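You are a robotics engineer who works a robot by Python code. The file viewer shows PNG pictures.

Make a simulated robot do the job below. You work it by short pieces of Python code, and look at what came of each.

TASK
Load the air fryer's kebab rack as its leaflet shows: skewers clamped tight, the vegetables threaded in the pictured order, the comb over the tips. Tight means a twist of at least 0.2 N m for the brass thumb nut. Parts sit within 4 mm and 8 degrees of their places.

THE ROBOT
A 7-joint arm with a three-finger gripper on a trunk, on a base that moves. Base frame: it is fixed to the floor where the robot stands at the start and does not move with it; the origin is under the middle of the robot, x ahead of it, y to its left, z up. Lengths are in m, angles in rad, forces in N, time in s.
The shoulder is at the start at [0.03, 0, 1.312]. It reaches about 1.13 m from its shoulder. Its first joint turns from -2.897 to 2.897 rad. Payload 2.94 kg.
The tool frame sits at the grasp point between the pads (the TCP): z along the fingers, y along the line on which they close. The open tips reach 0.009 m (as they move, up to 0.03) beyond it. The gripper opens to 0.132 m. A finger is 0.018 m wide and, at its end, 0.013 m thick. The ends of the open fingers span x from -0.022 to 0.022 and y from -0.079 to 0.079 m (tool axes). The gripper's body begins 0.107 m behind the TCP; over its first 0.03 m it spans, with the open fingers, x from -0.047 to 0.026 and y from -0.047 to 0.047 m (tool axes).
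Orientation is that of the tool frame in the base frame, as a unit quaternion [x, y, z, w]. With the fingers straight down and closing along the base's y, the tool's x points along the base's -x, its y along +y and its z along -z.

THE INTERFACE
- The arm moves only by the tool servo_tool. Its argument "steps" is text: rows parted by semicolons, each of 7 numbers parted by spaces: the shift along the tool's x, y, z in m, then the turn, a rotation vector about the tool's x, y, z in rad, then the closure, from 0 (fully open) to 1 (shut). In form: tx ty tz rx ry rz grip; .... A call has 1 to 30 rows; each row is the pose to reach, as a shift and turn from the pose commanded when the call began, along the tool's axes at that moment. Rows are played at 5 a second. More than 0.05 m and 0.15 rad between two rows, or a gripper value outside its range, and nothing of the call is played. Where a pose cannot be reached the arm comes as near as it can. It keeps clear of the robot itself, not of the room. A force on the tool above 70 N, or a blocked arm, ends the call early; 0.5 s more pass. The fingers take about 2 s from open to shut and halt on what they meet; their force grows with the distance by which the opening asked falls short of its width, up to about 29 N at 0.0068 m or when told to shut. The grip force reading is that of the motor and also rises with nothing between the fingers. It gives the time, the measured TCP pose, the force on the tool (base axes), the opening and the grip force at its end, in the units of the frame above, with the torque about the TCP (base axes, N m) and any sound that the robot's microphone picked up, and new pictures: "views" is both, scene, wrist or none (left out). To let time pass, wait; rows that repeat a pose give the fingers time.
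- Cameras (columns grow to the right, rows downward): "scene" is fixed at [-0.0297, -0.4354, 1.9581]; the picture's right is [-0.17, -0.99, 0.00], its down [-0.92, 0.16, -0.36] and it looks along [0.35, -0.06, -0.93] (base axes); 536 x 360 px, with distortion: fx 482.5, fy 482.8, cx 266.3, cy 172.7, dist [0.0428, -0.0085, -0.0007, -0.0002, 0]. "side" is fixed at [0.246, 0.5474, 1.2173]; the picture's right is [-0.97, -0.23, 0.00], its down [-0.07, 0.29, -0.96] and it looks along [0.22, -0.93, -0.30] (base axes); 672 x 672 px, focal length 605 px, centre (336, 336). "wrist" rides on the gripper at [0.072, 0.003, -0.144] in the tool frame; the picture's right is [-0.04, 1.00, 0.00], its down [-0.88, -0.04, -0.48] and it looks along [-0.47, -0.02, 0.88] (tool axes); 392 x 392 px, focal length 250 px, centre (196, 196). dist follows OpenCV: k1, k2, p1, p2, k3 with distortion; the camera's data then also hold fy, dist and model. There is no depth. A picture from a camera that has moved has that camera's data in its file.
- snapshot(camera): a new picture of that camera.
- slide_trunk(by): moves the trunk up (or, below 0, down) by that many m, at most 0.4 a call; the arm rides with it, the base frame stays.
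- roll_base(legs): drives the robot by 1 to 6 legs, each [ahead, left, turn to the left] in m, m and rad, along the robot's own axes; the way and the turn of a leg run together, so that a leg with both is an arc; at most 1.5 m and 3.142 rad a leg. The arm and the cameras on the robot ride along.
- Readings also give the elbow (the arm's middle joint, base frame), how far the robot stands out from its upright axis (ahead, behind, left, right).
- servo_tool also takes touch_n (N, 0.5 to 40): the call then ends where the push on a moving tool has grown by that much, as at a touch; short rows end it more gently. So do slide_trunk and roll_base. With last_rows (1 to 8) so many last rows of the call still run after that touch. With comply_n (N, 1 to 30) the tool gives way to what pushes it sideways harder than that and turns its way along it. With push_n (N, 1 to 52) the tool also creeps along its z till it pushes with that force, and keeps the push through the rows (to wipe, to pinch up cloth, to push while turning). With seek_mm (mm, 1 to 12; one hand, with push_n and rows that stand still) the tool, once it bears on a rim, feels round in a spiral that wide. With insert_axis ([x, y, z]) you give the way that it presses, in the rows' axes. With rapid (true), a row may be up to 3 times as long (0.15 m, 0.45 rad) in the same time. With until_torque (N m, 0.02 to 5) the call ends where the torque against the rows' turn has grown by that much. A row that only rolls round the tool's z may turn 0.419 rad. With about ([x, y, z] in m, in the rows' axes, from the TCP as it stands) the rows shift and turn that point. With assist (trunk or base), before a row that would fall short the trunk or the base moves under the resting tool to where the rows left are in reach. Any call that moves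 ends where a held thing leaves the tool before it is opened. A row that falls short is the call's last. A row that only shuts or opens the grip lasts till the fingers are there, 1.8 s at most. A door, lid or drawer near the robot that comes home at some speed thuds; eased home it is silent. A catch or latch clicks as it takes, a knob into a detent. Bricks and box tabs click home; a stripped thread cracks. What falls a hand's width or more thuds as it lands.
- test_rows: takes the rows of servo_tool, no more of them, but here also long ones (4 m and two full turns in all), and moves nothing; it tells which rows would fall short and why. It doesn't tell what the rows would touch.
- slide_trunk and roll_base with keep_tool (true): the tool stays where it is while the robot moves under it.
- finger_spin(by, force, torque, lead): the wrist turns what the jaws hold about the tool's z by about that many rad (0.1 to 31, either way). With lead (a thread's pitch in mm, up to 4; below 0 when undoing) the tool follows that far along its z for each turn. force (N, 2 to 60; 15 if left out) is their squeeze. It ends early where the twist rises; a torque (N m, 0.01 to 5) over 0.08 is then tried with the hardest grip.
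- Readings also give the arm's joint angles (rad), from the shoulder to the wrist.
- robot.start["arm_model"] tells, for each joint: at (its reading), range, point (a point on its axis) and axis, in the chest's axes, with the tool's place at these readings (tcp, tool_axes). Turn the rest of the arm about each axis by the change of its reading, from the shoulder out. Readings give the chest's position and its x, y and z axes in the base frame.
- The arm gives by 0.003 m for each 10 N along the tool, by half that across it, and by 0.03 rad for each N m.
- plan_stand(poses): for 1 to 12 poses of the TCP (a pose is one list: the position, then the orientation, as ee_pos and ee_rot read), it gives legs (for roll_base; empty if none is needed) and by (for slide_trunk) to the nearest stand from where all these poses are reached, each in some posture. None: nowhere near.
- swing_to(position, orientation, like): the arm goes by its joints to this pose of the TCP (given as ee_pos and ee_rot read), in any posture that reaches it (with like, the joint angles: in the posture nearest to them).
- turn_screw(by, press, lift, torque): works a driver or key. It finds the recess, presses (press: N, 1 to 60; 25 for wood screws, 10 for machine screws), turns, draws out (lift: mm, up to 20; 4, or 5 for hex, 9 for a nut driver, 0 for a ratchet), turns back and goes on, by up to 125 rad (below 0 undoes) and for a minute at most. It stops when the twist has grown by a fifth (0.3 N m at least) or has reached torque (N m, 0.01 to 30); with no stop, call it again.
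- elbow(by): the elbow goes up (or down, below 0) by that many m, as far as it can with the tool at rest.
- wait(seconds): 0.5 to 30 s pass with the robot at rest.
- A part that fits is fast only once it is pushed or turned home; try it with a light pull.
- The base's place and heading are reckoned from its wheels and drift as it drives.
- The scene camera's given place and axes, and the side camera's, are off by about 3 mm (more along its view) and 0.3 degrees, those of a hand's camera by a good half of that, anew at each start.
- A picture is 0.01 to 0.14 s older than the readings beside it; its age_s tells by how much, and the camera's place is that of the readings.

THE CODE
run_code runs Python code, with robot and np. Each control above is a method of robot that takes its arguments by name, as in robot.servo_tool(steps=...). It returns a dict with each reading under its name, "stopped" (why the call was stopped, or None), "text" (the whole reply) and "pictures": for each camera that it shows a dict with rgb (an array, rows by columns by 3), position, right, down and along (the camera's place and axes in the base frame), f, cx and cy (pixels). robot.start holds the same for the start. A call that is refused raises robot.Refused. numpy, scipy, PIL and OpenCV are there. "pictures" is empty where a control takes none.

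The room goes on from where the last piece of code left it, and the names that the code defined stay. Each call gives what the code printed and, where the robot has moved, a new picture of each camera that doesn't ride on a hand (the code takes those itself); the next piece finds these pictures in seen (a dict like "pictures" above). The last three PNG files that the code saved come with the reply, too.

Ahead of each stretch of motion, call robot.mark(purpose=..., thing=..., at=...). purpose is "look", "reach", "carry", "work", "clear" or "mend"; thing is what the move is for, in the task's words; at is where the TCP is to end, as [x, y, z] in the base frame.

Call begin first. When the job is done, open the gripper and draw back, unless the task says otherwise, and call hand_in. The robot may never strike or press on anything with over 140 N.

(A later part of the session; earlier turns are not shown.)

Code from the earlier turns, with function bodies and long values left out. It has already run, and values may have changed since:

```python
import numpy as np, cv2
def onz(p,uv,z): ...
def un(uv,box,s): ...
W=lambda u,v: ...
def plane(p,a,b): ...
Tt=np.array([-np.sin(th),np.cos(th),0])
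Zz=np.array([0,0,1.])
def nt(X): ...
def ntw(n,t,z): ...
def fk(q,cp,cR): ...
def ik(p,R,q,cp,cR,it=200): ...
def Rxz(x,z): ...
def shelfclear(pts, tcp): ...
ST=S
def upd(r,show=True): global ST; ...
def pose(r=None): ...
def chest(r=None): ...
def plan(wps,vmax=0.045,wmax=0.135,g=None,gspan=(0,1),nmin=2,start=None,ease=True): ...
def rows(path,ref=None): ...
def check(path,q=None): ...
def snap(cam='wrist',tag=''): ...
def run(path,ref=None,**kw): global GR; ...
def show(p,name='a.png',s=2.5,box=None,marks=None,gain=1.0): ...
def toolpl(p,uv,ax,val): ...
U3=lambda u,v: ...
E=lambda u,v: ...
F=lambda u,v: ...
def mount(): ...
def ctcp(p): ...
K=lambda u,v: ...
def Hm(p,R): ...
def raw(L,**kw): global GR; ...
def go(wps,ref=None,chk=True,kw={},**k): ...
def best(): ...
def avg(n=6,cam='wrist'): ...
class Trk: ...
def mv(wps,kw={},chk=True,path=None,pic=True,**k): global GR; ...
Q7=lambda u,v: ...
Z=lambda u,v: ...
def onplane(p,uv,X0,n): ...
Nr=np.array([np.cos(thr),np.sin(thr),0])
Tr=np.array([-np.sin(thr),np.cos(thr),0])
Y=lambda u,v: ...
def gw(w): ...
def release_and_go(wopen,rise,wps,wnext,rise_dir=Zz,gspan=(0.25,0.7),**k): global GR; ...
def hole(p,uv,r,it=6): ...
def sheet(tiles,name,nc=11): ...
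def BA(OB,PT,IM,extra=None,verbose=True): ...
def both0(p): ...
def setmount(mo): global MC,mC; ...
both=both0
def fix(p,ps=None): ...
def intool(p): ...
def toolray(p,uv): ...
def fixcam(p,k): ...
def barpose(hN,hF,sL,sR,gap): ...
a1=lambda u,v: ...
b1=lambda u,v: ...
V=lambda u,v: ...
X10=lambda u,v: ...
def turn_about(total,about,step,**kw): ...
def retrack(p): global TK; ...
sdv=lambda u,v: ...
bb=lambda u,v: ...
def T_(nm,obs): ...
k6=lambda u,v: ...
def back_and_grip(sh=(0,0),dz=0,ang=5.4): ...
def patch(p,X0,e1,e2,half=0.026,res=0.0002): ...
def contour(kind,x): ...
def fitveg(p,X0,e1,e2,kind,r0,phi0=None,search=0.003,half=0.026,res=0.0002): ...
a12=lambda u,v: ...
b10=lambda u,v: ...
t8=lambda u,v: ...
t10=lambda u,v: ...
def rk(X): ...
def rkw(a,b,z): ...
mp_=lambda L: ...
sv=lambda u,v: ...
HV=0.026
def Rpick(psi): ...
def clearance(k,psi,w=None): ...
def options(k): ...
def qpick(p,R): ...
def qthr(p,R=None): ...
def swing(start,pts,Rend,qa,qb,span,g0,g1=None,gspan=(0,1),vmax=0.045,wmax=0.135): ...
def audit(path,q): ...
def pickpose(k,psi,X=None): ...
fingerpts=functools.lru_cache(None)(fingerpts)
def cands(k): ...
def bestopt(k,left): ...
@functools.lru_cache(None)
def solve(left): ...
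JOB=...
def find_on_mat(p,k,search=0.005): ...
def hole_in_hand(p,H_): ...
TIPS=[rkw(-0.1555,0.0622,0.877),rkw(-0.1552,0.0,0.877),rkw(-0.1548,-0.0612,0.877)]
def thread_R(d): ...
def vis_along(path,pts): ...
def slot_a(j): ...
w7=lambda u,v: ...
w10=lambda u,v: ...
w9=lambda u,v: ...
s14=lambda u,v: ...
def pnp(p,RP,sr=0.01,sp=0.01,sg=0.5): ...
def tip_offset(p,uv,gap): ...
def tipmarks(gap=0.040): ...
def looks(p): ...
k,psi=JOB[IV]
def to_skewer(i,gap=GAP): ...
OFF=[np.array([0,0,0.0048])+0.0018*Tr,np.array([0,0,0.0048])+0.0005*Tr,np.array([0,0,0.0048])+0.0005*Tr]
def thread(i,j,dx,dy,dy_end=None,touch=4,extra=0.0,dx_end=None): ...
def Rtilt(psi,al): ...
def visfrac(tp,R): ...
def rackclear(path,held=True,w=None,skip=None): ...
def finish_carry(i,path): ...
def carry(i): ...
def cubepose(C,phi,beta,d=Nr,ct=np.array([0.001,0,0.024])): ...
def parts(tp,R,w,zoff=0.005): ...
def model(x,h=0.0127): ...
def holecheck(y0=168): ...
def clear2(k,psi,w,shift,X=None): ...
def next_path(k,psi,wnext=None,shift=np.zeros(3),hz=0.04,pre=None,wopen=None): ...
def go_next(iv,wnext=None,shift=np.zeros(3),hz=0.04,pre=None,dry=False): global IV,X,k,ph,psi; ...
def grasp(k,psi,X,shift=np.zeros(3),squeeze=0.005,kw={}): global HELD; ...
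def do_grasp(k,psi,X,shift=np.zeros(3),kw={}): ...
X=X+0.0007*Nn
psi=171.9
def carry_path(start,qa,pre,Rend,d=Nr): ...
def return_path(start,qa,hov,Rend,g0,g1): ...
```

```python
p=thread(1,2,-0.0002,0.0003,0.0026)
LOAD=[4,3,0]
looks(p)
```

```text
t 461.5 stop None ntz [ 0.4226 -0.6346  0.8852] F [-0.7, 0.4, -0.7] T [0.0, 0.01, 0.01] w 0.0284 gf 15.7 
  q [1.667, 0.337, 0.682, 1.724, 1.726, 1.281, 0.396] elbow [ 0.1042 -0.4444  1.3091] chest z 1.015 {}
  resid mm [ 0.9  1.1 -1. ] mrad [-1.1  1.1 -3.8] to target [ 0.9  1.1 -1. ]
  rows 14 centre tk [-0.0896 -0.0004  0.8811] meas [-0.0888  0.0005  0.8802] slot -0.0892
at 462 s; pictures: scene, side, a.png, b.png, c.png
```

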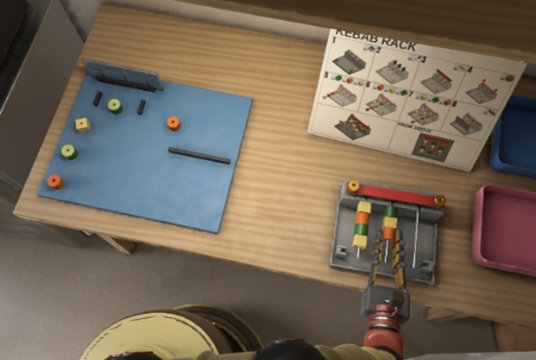

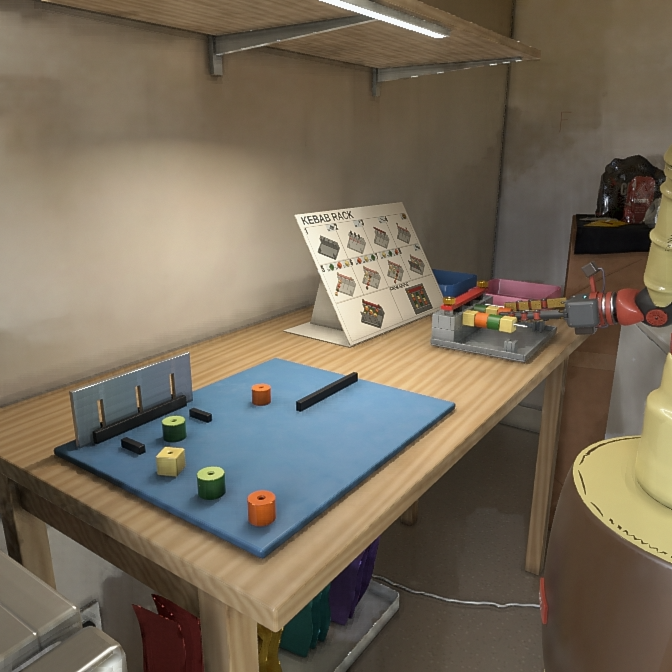

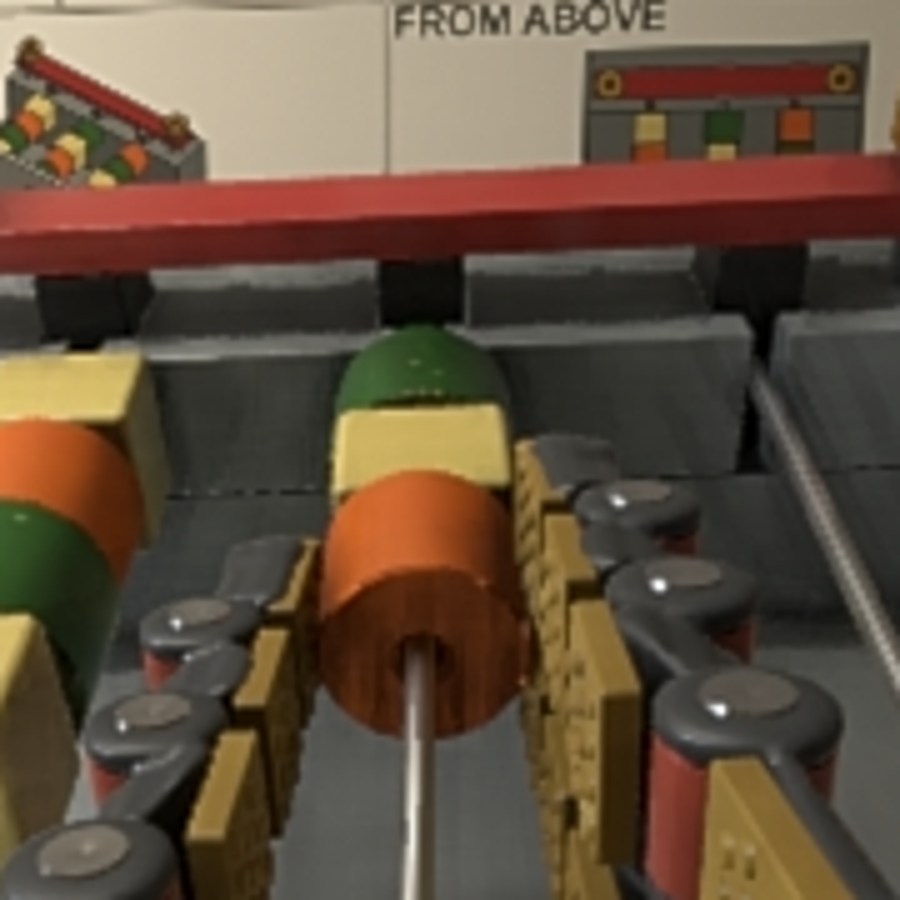

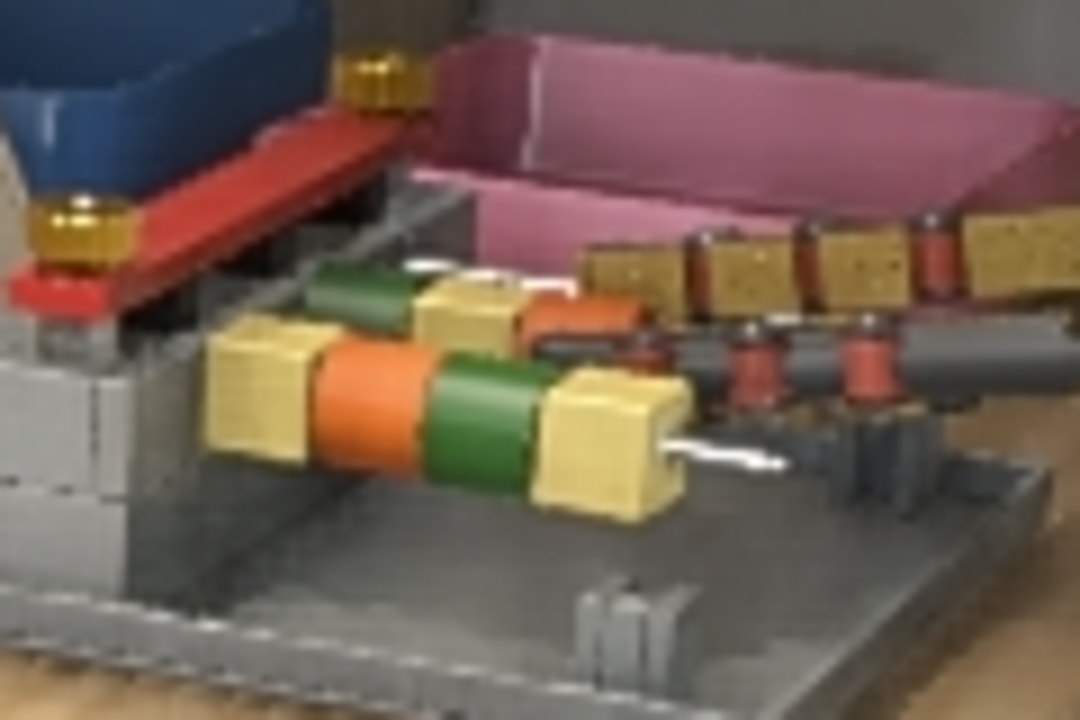

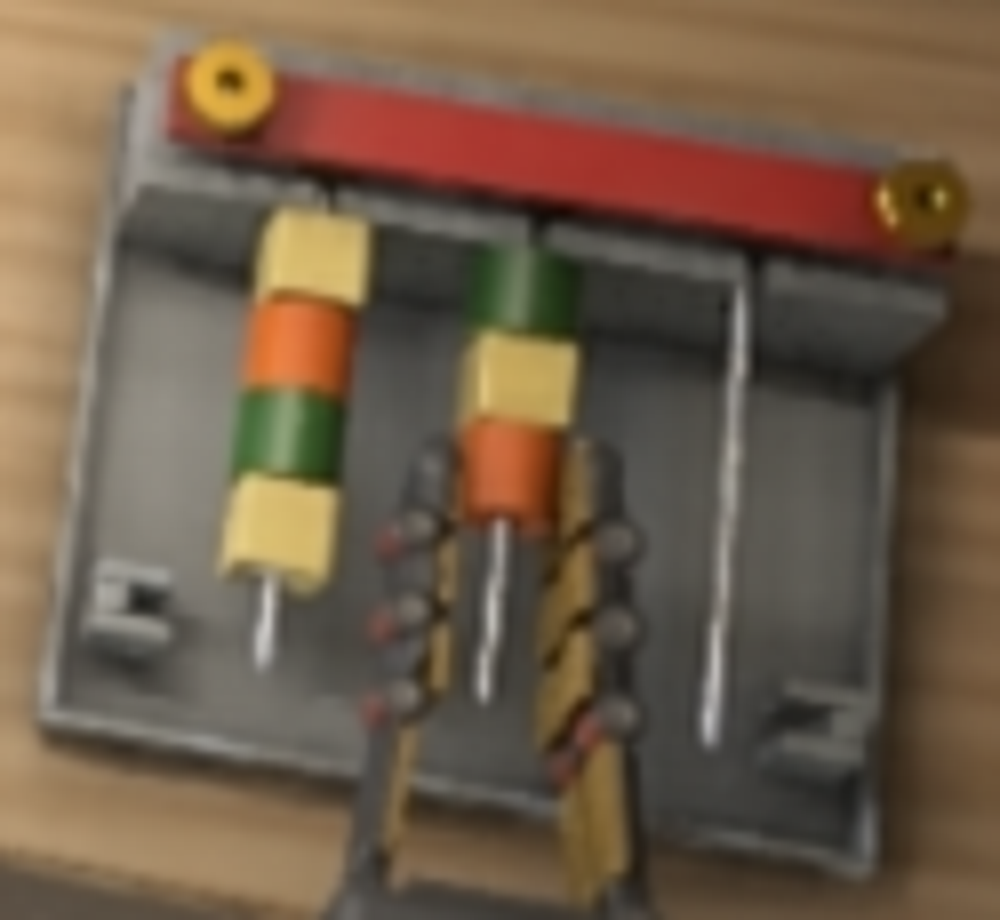

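```python
p=go_next(7)
```

```text
rows 26 shelf 0.107 ikerr 0.0 qend [-0.12  0.52  0.3   1.25 -0.23  1.11  1.82] maxdq [0.11 0.04 0.05 0.06 0.14 0.08 0.09]
  wrist dist min 0.492 wrist z min 0.941 qmin [-0.12  0.27  0.25  1.25 -0.23  1.11  0.41] qmax [1.7  0.52 0.68 1.74 1.72 1.47 1.82]
  low z [0.858 0.879 0.911 0.918 0.924 0.929 0.933 0.937 0.94  0.943 0.944 0.945 0.946 0.946 0.946 0.945 0.944 0.942 0.94  0.937 0.932 0.924 0.915 0.905 0.882 0.869]
rack [0.001 0.001 0.015 0.019 0.024 0.032 0.034 0.041 0.035 0.05  0.073 0.084 0.09  0.09 ]
every row is in reach clear {1: np.float64(0.02), 3: np.float64(0.0295), 'floor': np.float64(0.0027)}
t 468.7 stop None ntz [0.6517 0.0975 0.9093] F [0.9, 0.2, -0.2] T [0.01, 0.04, 0.0] w 0.0426 gf 0.2 
  q [-0.117, 0.494, 0.312, 1.265, -0.234, 1.107, 1.819] elbow [ 0.2893 -0.0338  1.3383] chest z 1.0151 {}
  resid mm [ 0.2 -0.4  0.6] mrad [-2.2 -1.7  0.2] to target [ 0.2 -0.4  0.6]
  found g_2 [0.6535 0.0967 0.858 ] moved [0.6 2.2 0. ] dia 0.0307 ang
at 469 s; pictures: scene, side, a.png, b.png, c.png
```

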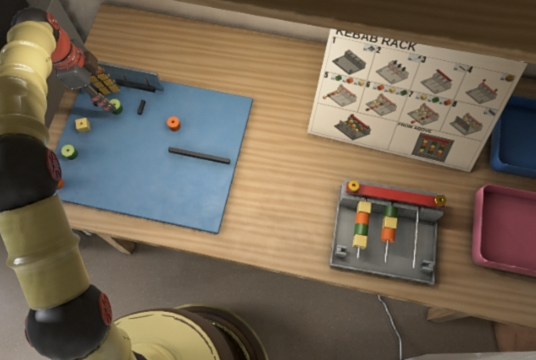

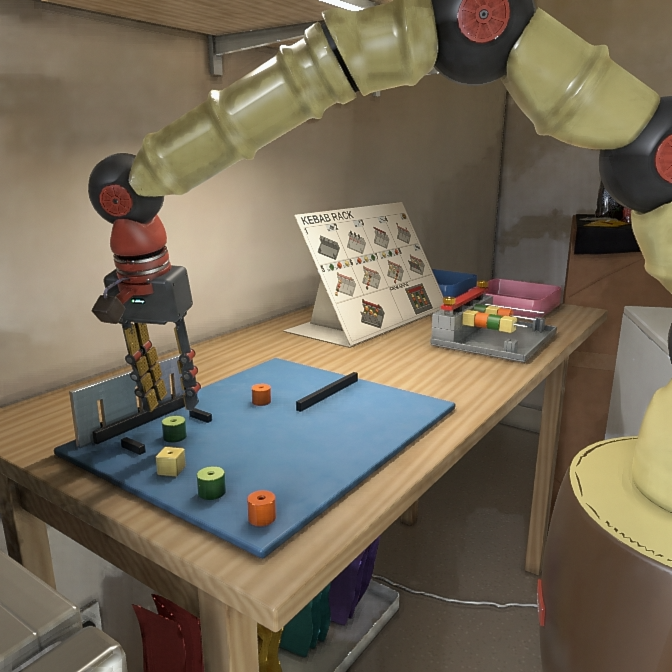

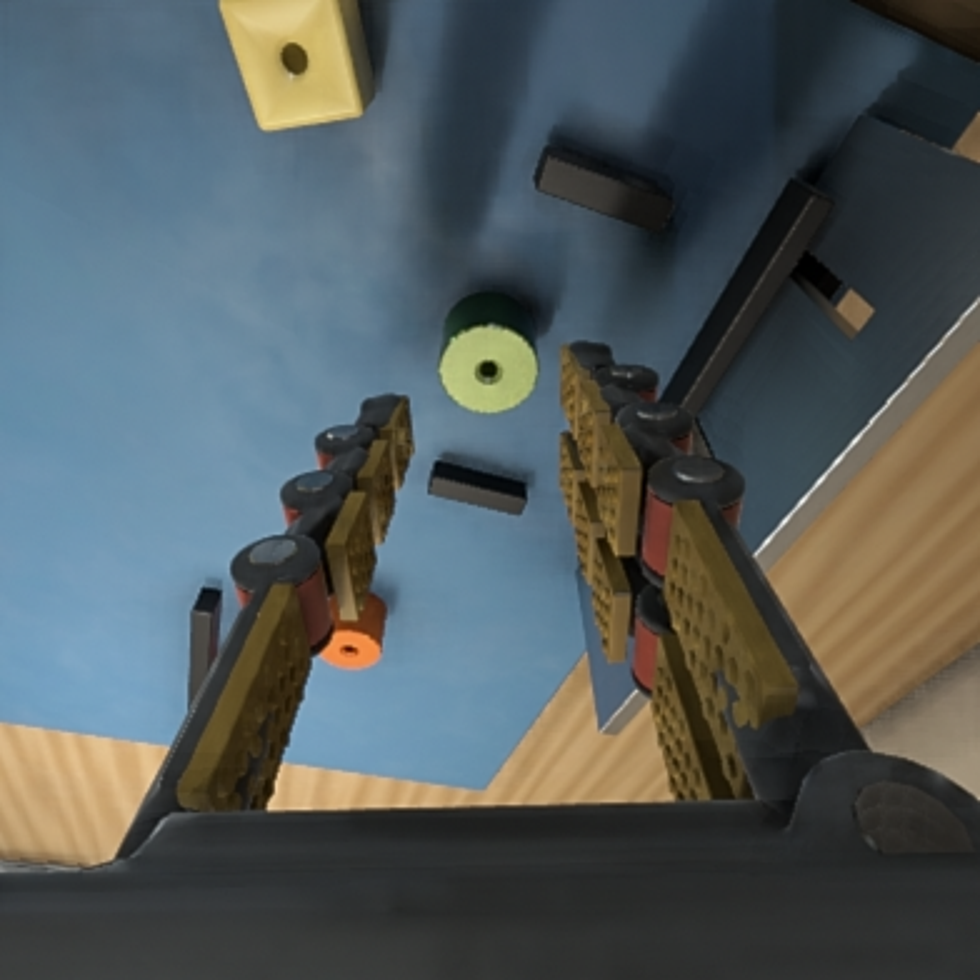

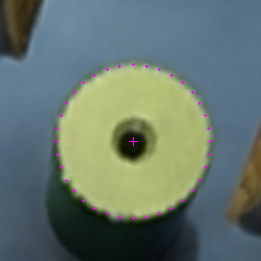

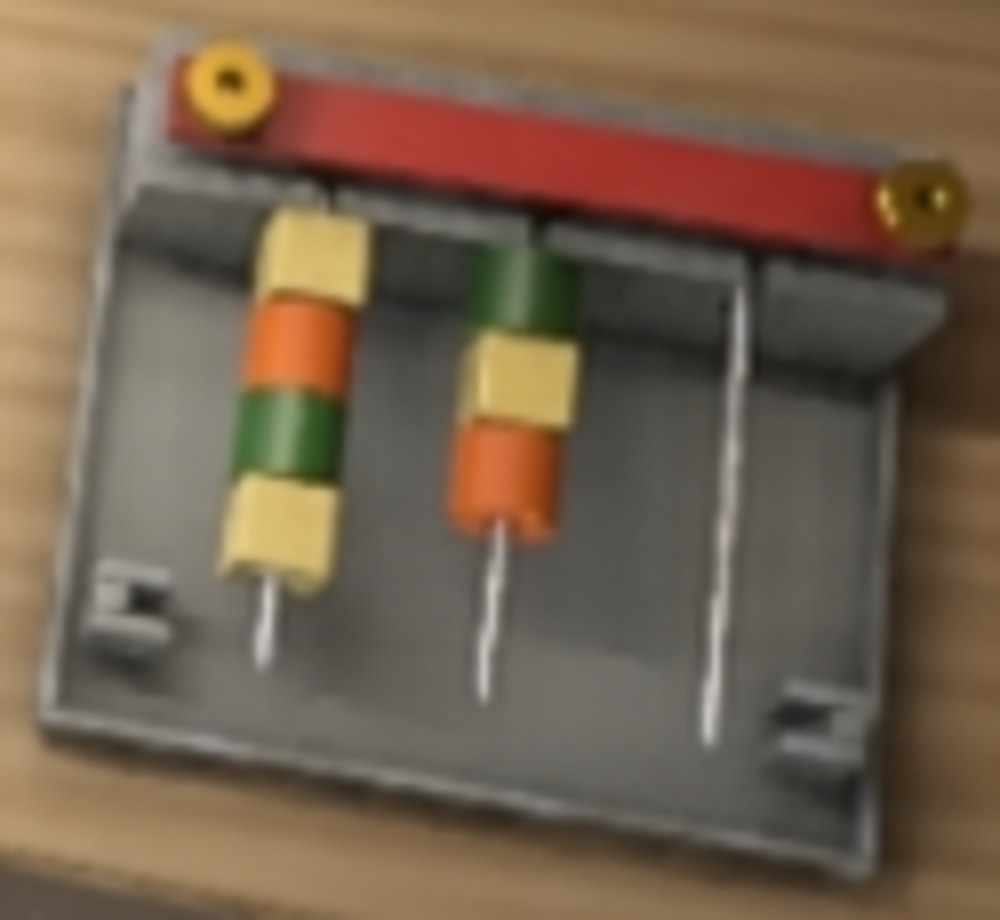

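```python
PCOMB1=p
def grip_ok():
    return (not ST['stopped']) and abs(ST['width']-dict(y=0.0262,o=0.0284,g=0.0303)[HELD['k'][0]])<0.001 and ST['grasp_force']>10 and np.linalg.norm(HELD['c_fit']-HELD['c_h'])<0.0016 and abs(HELD['c'][0]+0.002)<0.002
p=do_grasp(k,psi,X);PCOMB2=p
show(intool(p),'c.png',7,box=(140,70,280,210),marks=np.array([HELD['c']]))
print(grip_ok())
if grip_ok():
    OFF[1]=np.array([0,0,0.0046])+0.0015*Tr
    p=carry(1)
```

```text
t 471.3 stop None ntz [0.6513 0.1014 0.8678] F [0.0, 0.3, 0.0] T [0.03, 0.0, 0.0] w 0.0303 gf 16.2 
  q [-0.12, 0.529, 0.342, 1.267, -0.244, 1.047, 1.84] elbow [ 0.2981 -0.0245  1.319 ] chest z 1.0151 {}
  resid mm [-0.9  0.3 -0.5] mrad [-6.6  2.1  0.6] to target [-0.9  0.3 -0.5]
  in hand: top centre [-0.0025  0.0004  0.011 ] axis [0.2107 0.0023 0.9775] dia 0.0303 ph 0.032
fit [-0.0025  0.0004  0.011 ] hole [-0.0033  0.0002  0.0112]
True
rows 28 shelf 0.111 ikerr 0.0 qend [1.91 0.33 0.7  1.73 1.5  1.37 0.4 ] maxdq [0.12 0.09 0.04 0.08 0.11 0.11 0.08]
  wrist dist min 0.446 wrist z min 0.943 qmin [-0.12  0.15  0.25  1.18 -0.23  1.07  0.4 ] qmax [1.93 0.54 0.7  1.85 1.5  1.44 1.82]
  low z [0.851 0.883 0.898 0.911 0.922 0.928 0.932 0.935 0.937 0.939 0.939 0.939 0.938 0.937 0.936 0.934 0.932 0.93  0.927 0.924 0.92  0.915 0.911 0.899 0.871 0.859 0.859 0.859]
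rack [0.09  0.09  0.09  0.09  0.09  0.09  0.09  0.09  0.09  0.09  0.09  0.09  0.09  0.09  0.09  0.09  0.09  0.09  0.076 0.062 0.053 0.046 0.048 0.05  0.044 0.037 0.032 0.029]
every row is in reach
t 478.0 stop None ntz [ 0.3094 -0.6362  0.8849] F [-1.1, 0.8, -0.2] T [-0.02, 0.0, -0.05] w 0.0303 gf 16.0 
  q [1.904, 0.298, 0.717, 1.747, 1.504, 1.368, 0.386] elbow [ 0.0389 -0.4463  1.3123] chest z 1.0146 {}
  resid mm [ 0.2  0.1 -1.3] mrad [-0.4  0.4 -0.5] to target [ 0.2  0.1 -1.3]
tk [-0.1902  0.0015  0.8812] axis [1.     0.     0.0002]
meas [-0.19    0.0015  0.8803] axis [ 1.     -0.0005 -0.0004]
[array([445. , 882.3]), array([445.9, 490.7]), array([446.4, 277.4]), array([446.7, 120.2])]
at 478 s; pictures: scene, side, c.png, a.png, b.png
```

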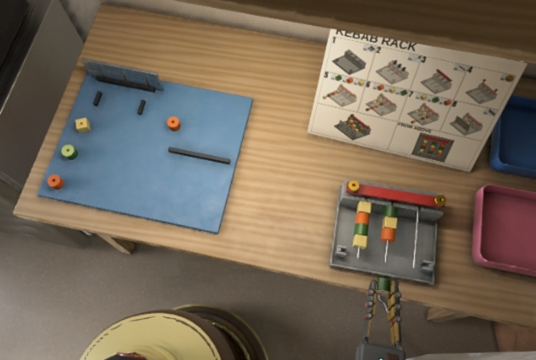

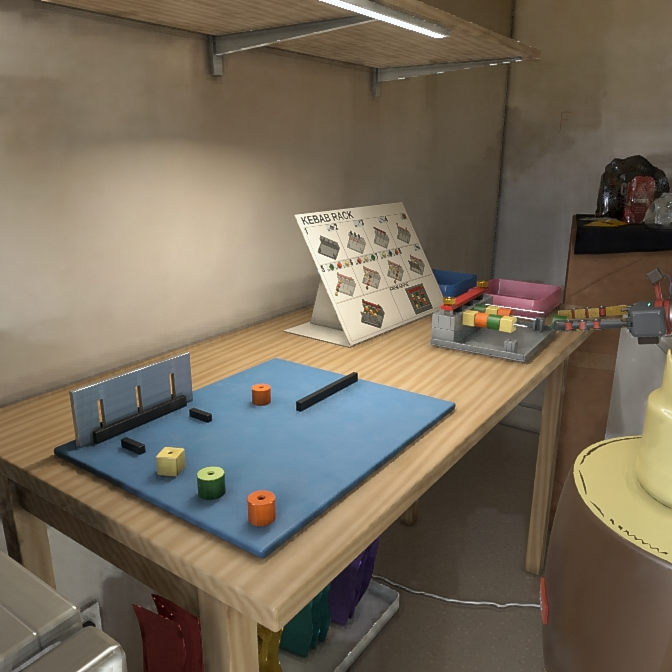

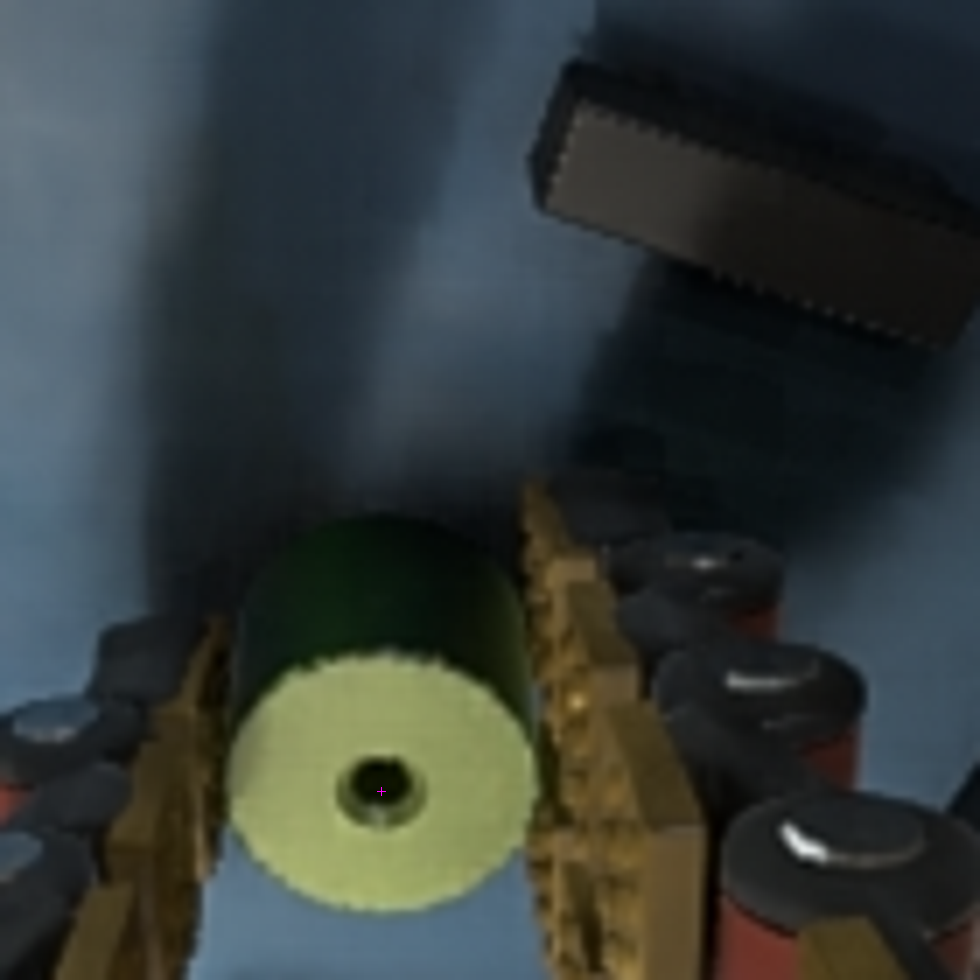

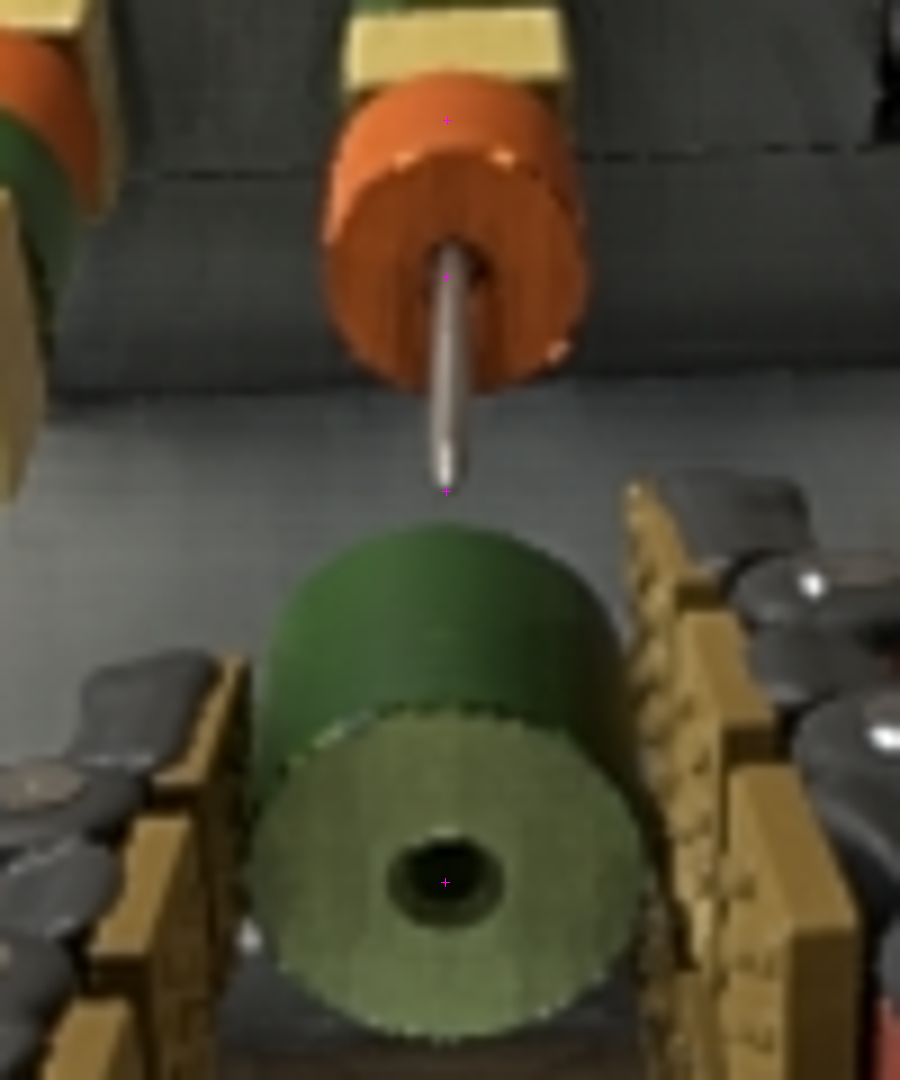

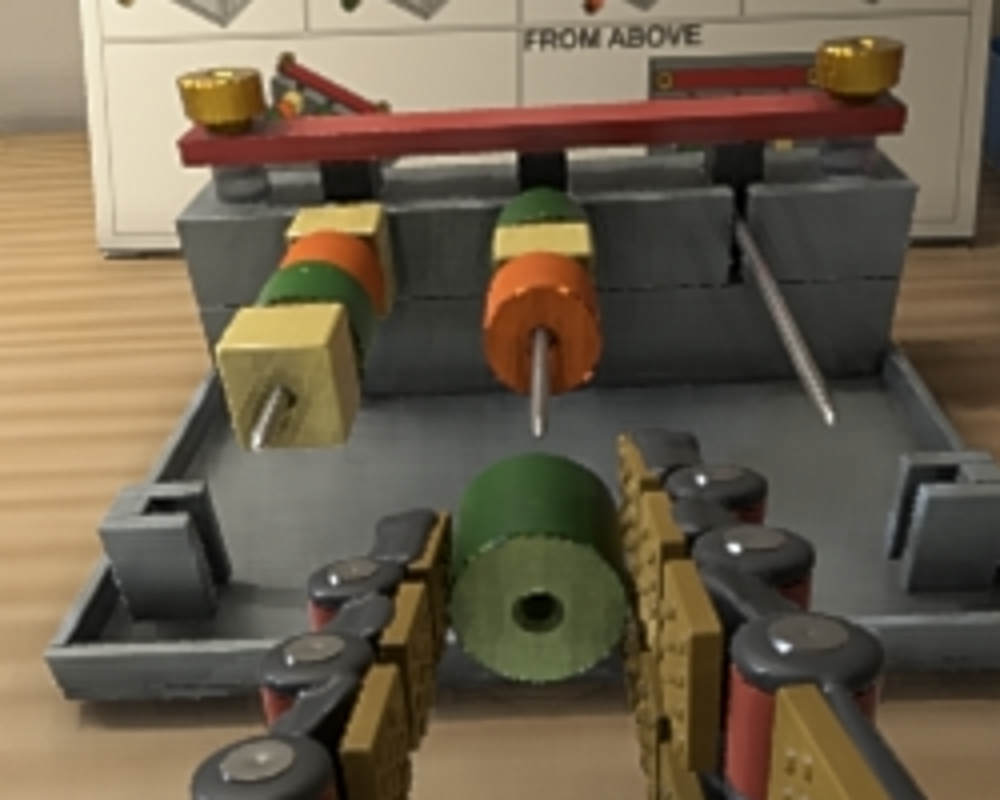

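```python
pf=fix(p,(both(p)[0]-[0,0,0.0045],both(p)[1]));U4=lambda uv:un(uv,(60,30),4)
for nm,uv,z in [('tipL',(256,448),0.877),('tipM',(538,436),0.877),('tipR',(831,423),0.877),('sL back',(207,481),0.8525),('sL front',(190,514),0.8525),('sR back',(903,455),0.8525),('sR front',(917,487),0.8525),('slotL',(352,203),0.887),('slotR',(739,186),0.887)]:
    print(nm,rk(onz(pf,U4(uv),z)).round(4))
print([rk(t).round(4) for t in TIPS])
```

```text
tipL [-0.1571  0.0614  0.877 ]
tipM [-0.1565  0.0014  0.877 ]
tipR [-0.1557 -0.0604  0.877 ]
sL back [-0.1269  0.086   0.8525]
sL front [-0.1424  0.0862  0.8525]
sR back [-0.1268 -0.0882  0.8525]
sR front [-0.1422 -0.0872  0.8525]
slotL [-0.0187  0.059   0.887 ]
slotR [-0.0183 -0.0611  0.887 ]
[array([-0.1555,  0.0622,  0.877 ]), array([-0.1552,  0.    ,  0.877 ]), array([-0.1548, -0.0612,  0.877 ])]
at 478 s; pictures: none, as the robot has not moved
```

```python
p=thread(1,3,0.0009,0.0002,0.0030,dx_end=0.0005)
LOAD=[4,4,0]
looks(p)
```

```text
t 482.8 stop None ntz [ 0.396  -0.6377  0.8875] F [-0.2, -0.1, -0.9] T [-0.02, 0.06, 0.01] w 0.0303 gf 16.3 
  q [1.723, 0.311, 0.709, 1.717, 1.665, 1.299, 0.408] elbow [ 0.0898 -0.4444  1.3083] chest z 1.0146 {}
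  resid mm [-0.1 -0.4  0.9] mrad [0.1 2.6 0.6] to target [-0.1 -0.4  0.9]
  rows 11 centre tk [-0.1167 -0.0015  0.8819] meas [-0.1168 -0.0018  0.8826] slot -0.1162
at 483 s; pictures: scene, side, a.png, b.png, c.png
```

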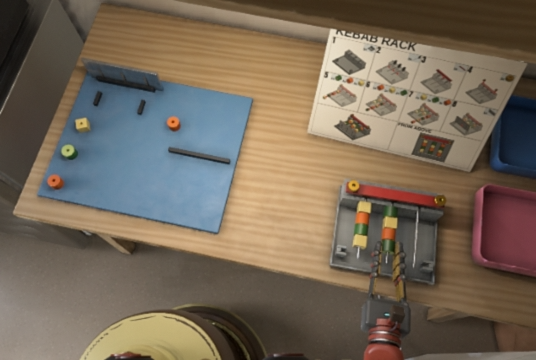

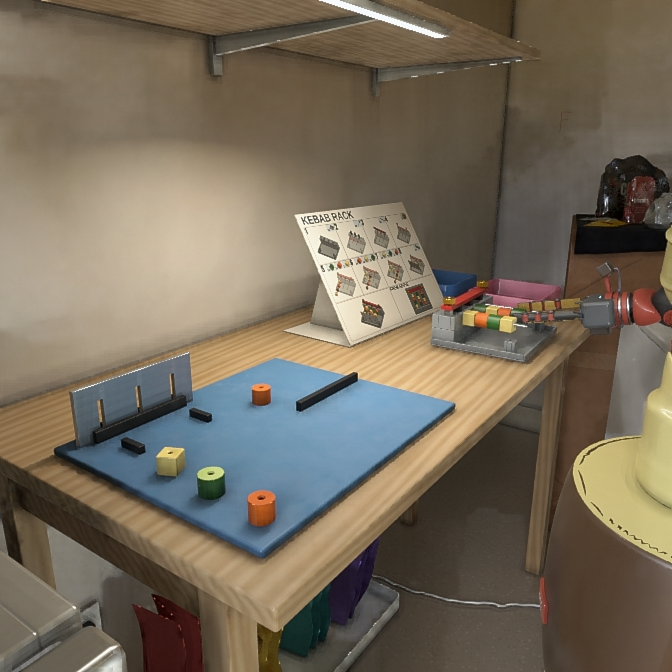

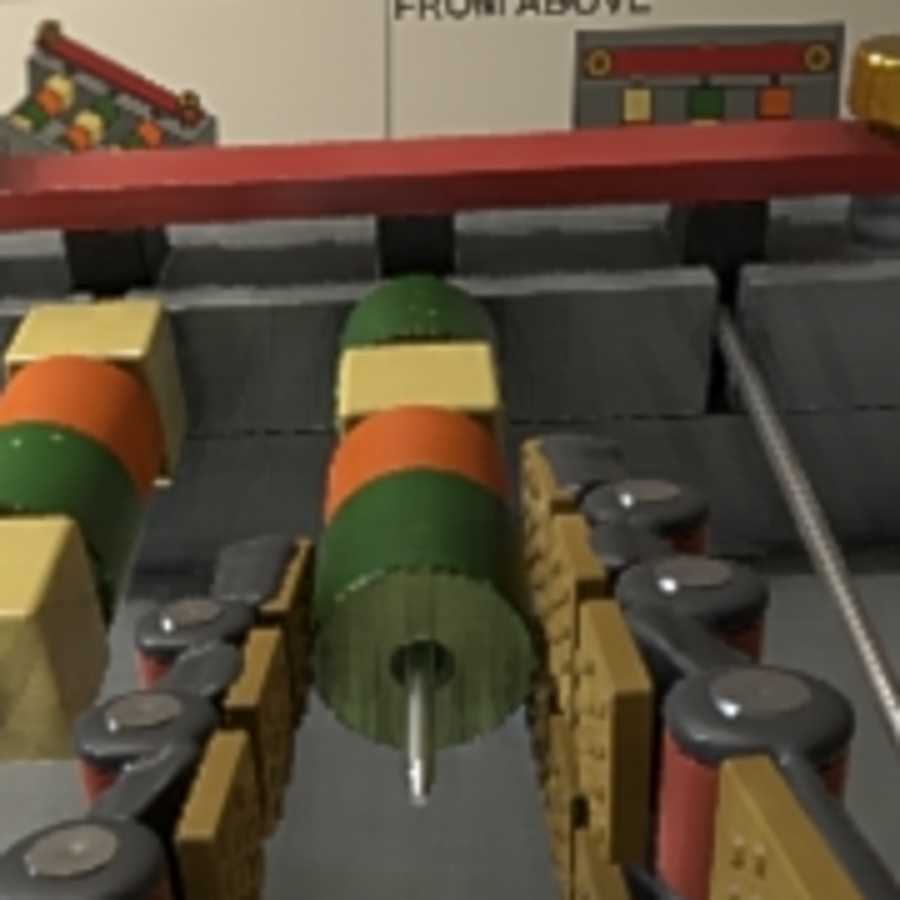

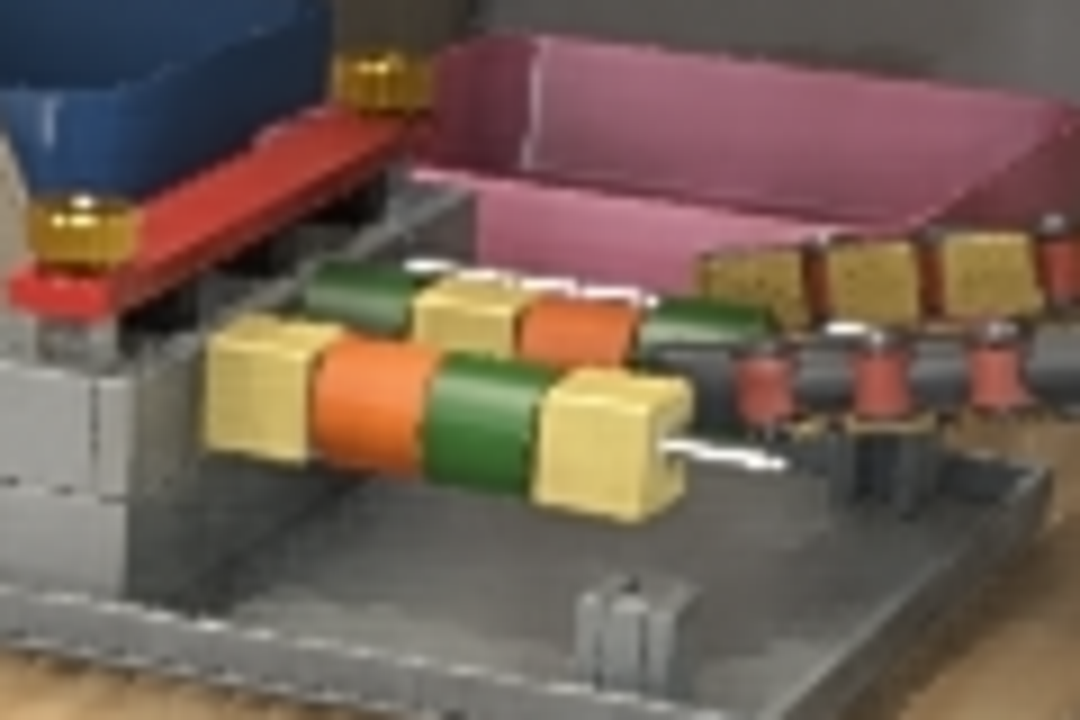

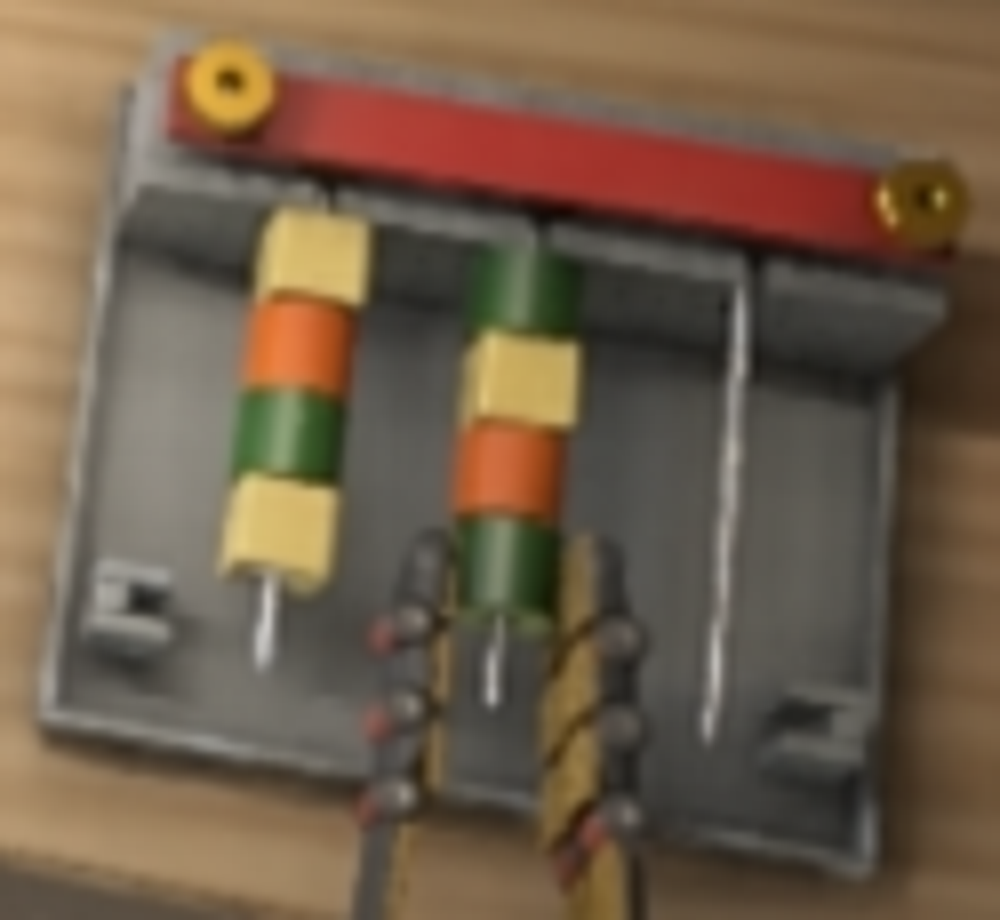

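```python
p=go_next(8)
```

```text
rows 24 shelf 0.11 ikerr 0.0 qend [ 0.11  0.34  0.39  1.43 -0.25  1.01  1.8 ] maxdq [0.11 0.04 0.05 0.06 0.14 0.09 0.1 ]
  wrist dist min 0.487 wrist z min 0.943 qmin [ 0.11  0.25  0.31  1.36 -0.25  1.01  0.41] qmax [1.75 0.35 0.71 1.73 1.67 1.48 1.8 ]
  low z [0.859 0.88  0.912 0.918 0.924 0.929 0.933 0.937 0.94  0.942 0.944 0.945 0.945 0.945 0.945 0.943 0.941 0.938 0.933 0.925 0.915 0.905 0.882 0.869]
rack [0.    0.003 0.017 0.02  0.024 0.03  0.035 0.037 0.043 0.043 0.056 0.081 0.09  0.09 ]
every row is in reach clear {0: np.float64(0.0295), 'floor': np.float64(0.0027)}
t 490.0 stop None ntz [ 0.6347 -0.0648  0.9094] F [0.2, 0.5, 0.3] T [-0.04, -0.02, 0.0] w 0.0404 gf 0.0 
  q [0.108, 0.314, 0.401, 1.447, -0.246, 1.011, 1.791] elbow [ 0.2655 -0.1056  1.3702] chest z 1.0144 {}
  resid mm [ 0.1 -1.5  0.2] mrad [0.5 2.3 2.5] to target [ 0.1 -1.5  0.2]
  found o_2 [ 0.6362 -0.0656  0.858 ] moved [1.1 1.6 0. ] dia 0.0294 ang
at 490 s; pictures: scene, side, a.png, b.png, c.png
```

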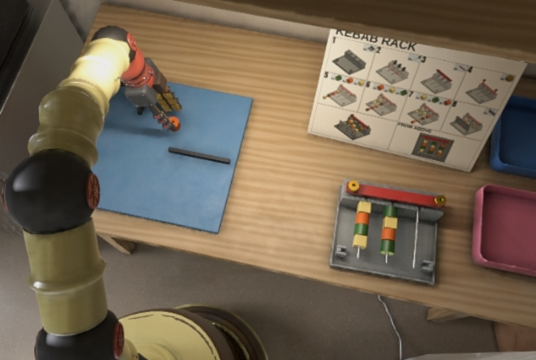

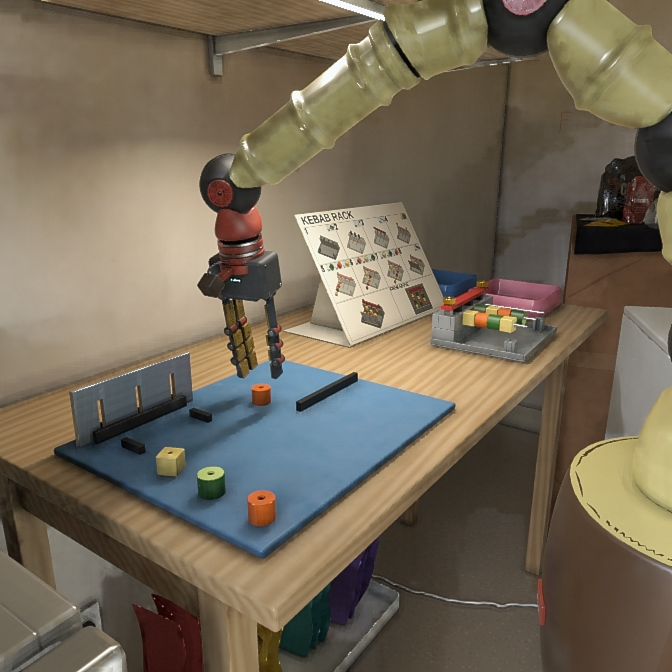

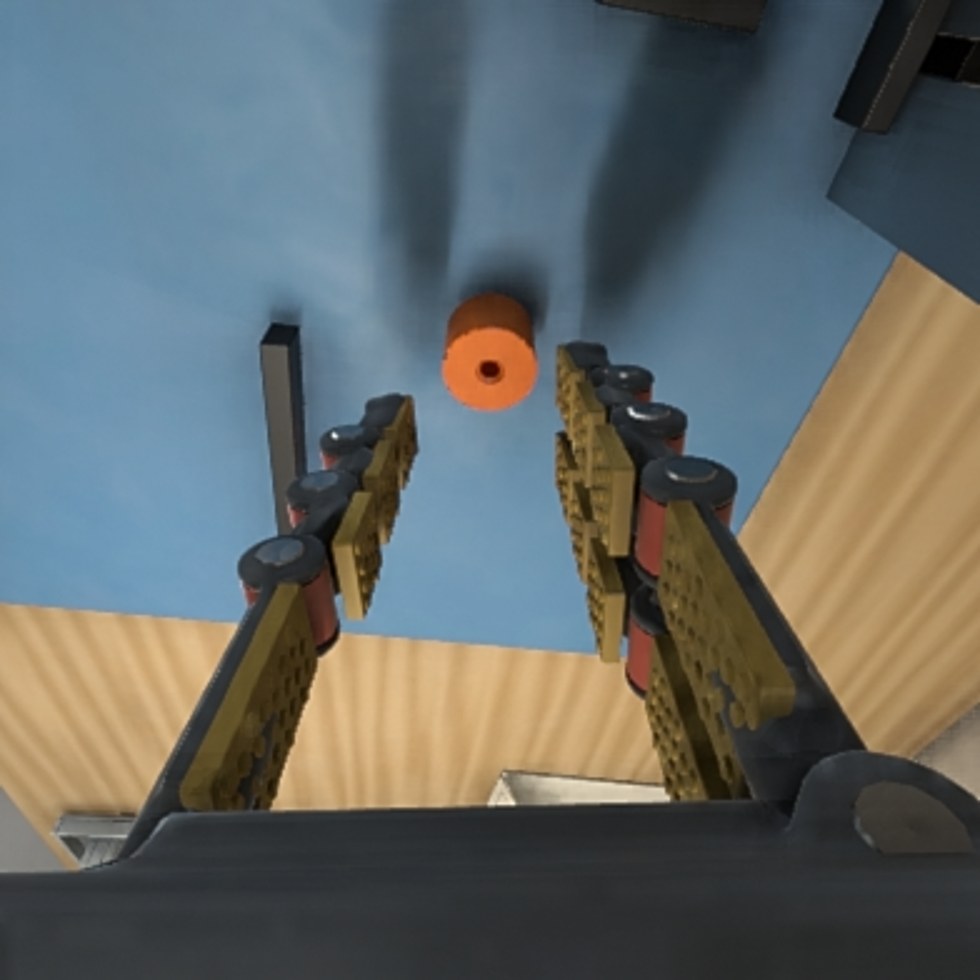

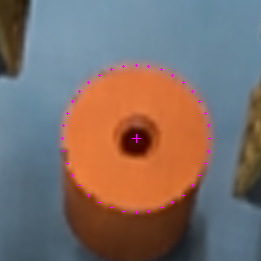

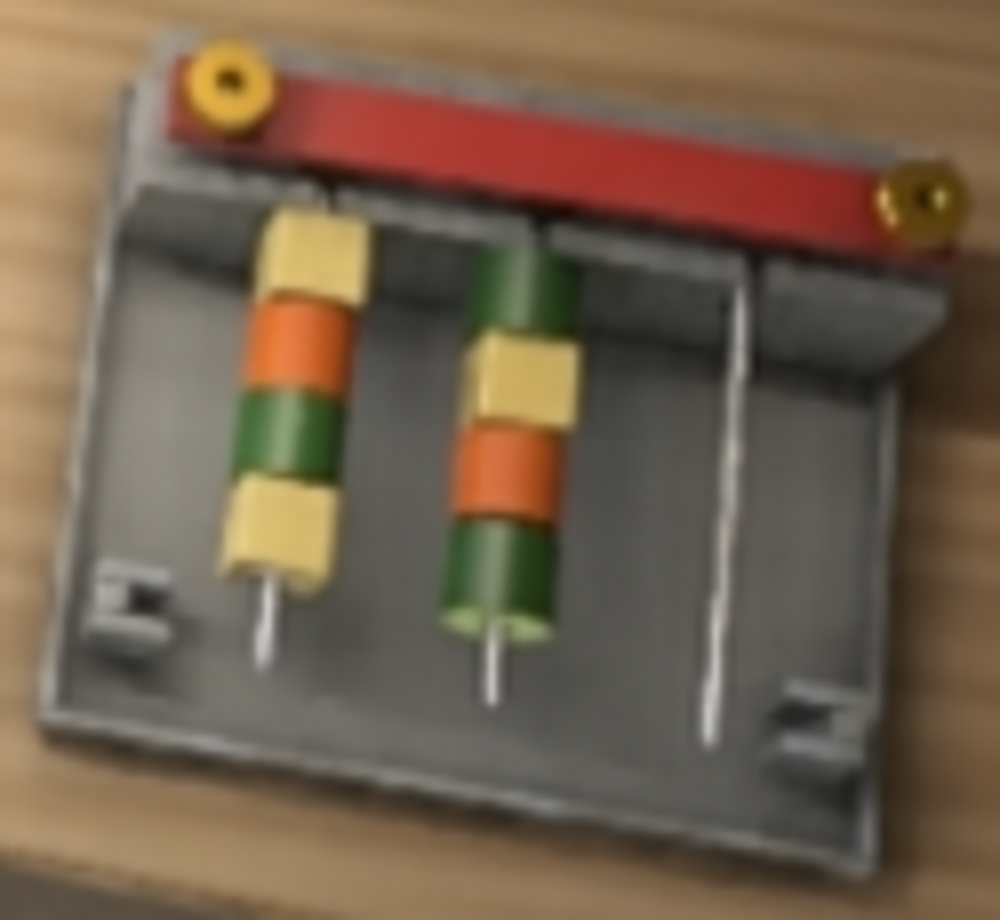

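```python
ROLL=0.0
def thread_R(d):
    a=HELD['a'];ey=HELD['ey'];Bt=np.array([np.cross(ey,a),ey,a]).T
    return Rxz(np.cos(ROLL)*Zz-np.sin(ROLL)*Tr,d)@Bt.T
def sockclear(c,w,wopen):
    R=thread_R(Nr);m=[9,9,9]
    for w_ in (w,wopen):
      for a_ in np.arange(-0.19,-0.02,0.002):
        tp=rkw(a_,-0.0615,0.877)-R@(c+HV*HELD['a']);W_=fingerpts(w_)@R.T+tp-rkw(0,0,0);A=np.c_[W_@Nr,W_@Tr,W_[:,2]]
        lo=np.array([-0.149,-0.11,0]);hi=np.array([-0.128,-0.087,0.853]);dd=np.linalg.norm(np.clip(np.maximum(lo-A,A-hi),0,None),axis=1).min()
        if w_==w:m[0]=min(m[0],dd)
        elif a_>-0.106:m[1]=min(m[1],dd)
        if a_>-0.11:
            s_=A[A[:,0]>-0.131];m[2]=min(m[2],np.hypot(s_[:,1],s_[:,2]-0.876).min()-0.0156)
    return np.round(m,4)
for rl in (0,-8,-12,-16,-20):
    ROLL=np.radians(rl);print(rl,'socket held, socket open, neighbour',sockclear(np.array([-0.002,0,0.0115]),0.0295,0.039),sockclear(np.array([-0.0065,0,0.0135]),0.026,0.037))
ROLL=0.0
```

```text
0 socket held, socket open, neighbour [0.0006 0.0027 0.0046] [0.0054 0.0071 0.0077]
-8 socket held, socket open, neighbour [0.0039 0.0064 0.0019] [0.009  0.0107 0.0032]
-12 socket held, socket open, neighbour [0.0055 0.0074 0.0015] [0.0102 0.0119 0.0018]
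-16 socket held, socket open, neighbour [0.0073 0.0088 0.0002] [0.0116 0.0132 0.001 ]
-20 socket held, socket open, neighbour [ 0.0079  0.0104 -0.0008] [ 0.0129  0.0145 -0.0005]
at 490 s; pictures: none, as the robot has not moved
```

```python
def return_path(start,qa,hov,Rend,g0,g1):
    p0=start[0];a=nt(hov);b=nt(p0);u=np.cos(ROLL)*Zz-np.sin(ROLL)*Tr
    pts=[p0+0.053*u-0.012*Nr,ntw(0.5*a[0]+0.22,0.5*a[1]+0.5*b[1],0.99),hov+[0,0,0.035]-0.03*Tt,hov]
    for vm,wm in ((0.045,0.135),(0.048,0.146)):
        path=swing(start,pts,Rend,qa,qpick(hov,Rend),(0.9,3.3),g0,g1,(0.3,0.7),vmax=vm,wmax=wm)
        if len(path)<=29:break
    return path
p=do_grasp(k,psi,X)
show(intool(p),'c.png',7,box=(140,70,280,210),marks=np.array([HELD['c']]))
print(grip_ok())
if grip_ok():
    ROLL=np.radians(-12)
    OFF[2]=np.array([0,0,0.005])+0.0005*Tr
    p=carry(2)
    if p is not None:show(p,'b.png',4,box=(10,30,260,230))
```

```text
t 492.7 stop None ntz [ 0.6352 -0.0617  0.8688] F [0.0, -0.3, -0.3] T [0.01, 0.0, 0.0] w 0.0291 gf 15.8 
  q [0.103, 0.344, 0.436, 1.454, -0.26, 0.935, 1.82] elbow [ 0.2805 -0.1029  1.3546] chest z 1.0144 {}
  resid mm [ 0.  -0.4 -0.1] mrad [ 0.2 -3.9  3. ] to target [ 0.  -0.4 -0.1]
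  in hand: top centre [-0.0014  0.0003  0.0111] axis [ 0.2082 -0.0021  0.9781] dia 0.0287 ph 0.044
fit [-0.0014  0.0003  0.0111] hole [-0.0023  0.0001  0.0112]
True
rows 26 shelf 0.114 ikerr 0.0 qend [1.91 0.4  0.68 1.6  1.54 1.36 0.26] maxdq [0.12 0.09 0.04 0.08 0.12 0.1  0.1 ]
  wrist dist min 0.491 wrist z min 0.94 qmin [ 0.11  0.24  0.32  1.37 -0.25  0.98  0.26] qmax [1.93 0.4  0.68 1.72 1.54 1.44 1.8 ]
  low z [0.852 0.884 0.9   0.913 0.924 0.931 0.935 0.938 0.94  0.941 0.94  0.94  0.939 0.937 0.936 0.934 0.931 0.928 0.924 0.919 0.913 0.893 0.865 0.853 0.853 0.853]
rack [0.09  0.09  0.09  0.09  0.09  0.09  0.09  0.09  0.09  0.09  0.09  0.09  0.08  0.078 0.068 0.052 0.037 0.041 0.049 0.05  0.048 0.05  0.044 0.037 0.033 0.03 ]
every row is in reach
t 499.0 stop None ntz [ 0.3098 -0.6989  0.8855] F [-0.5, -0.5, -0.9] T [-0.02, 0.0, 0.0] w 0.0291 gf 15.7 
  q [1.904, 0.372, 0.698, 1.618, 1.541, 1.354, 0.25] elbow [ 0.0365 -0.468   1.2943] chest z 1.0148 {}
  resid mm [-0.4 -0.9 -0.4] mrad [2.  3.9 0.3] to target [-0.4 -0.9 -0.4]
tk [-0.1898 -0.0606  0.8819] axis [ 1.     -0.006  -0.0002]
meas [-0.1902 -0.0614  0.8814] axis [ 1.     -0.0057 -0.0039]
[array([443. , 868.8]), array([441.6, 480.9]), array([440.9, 270. ]), array([440.3, 114.7])]
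at 499 s; pictures: scene, side, c.png, a.png, b.png
```

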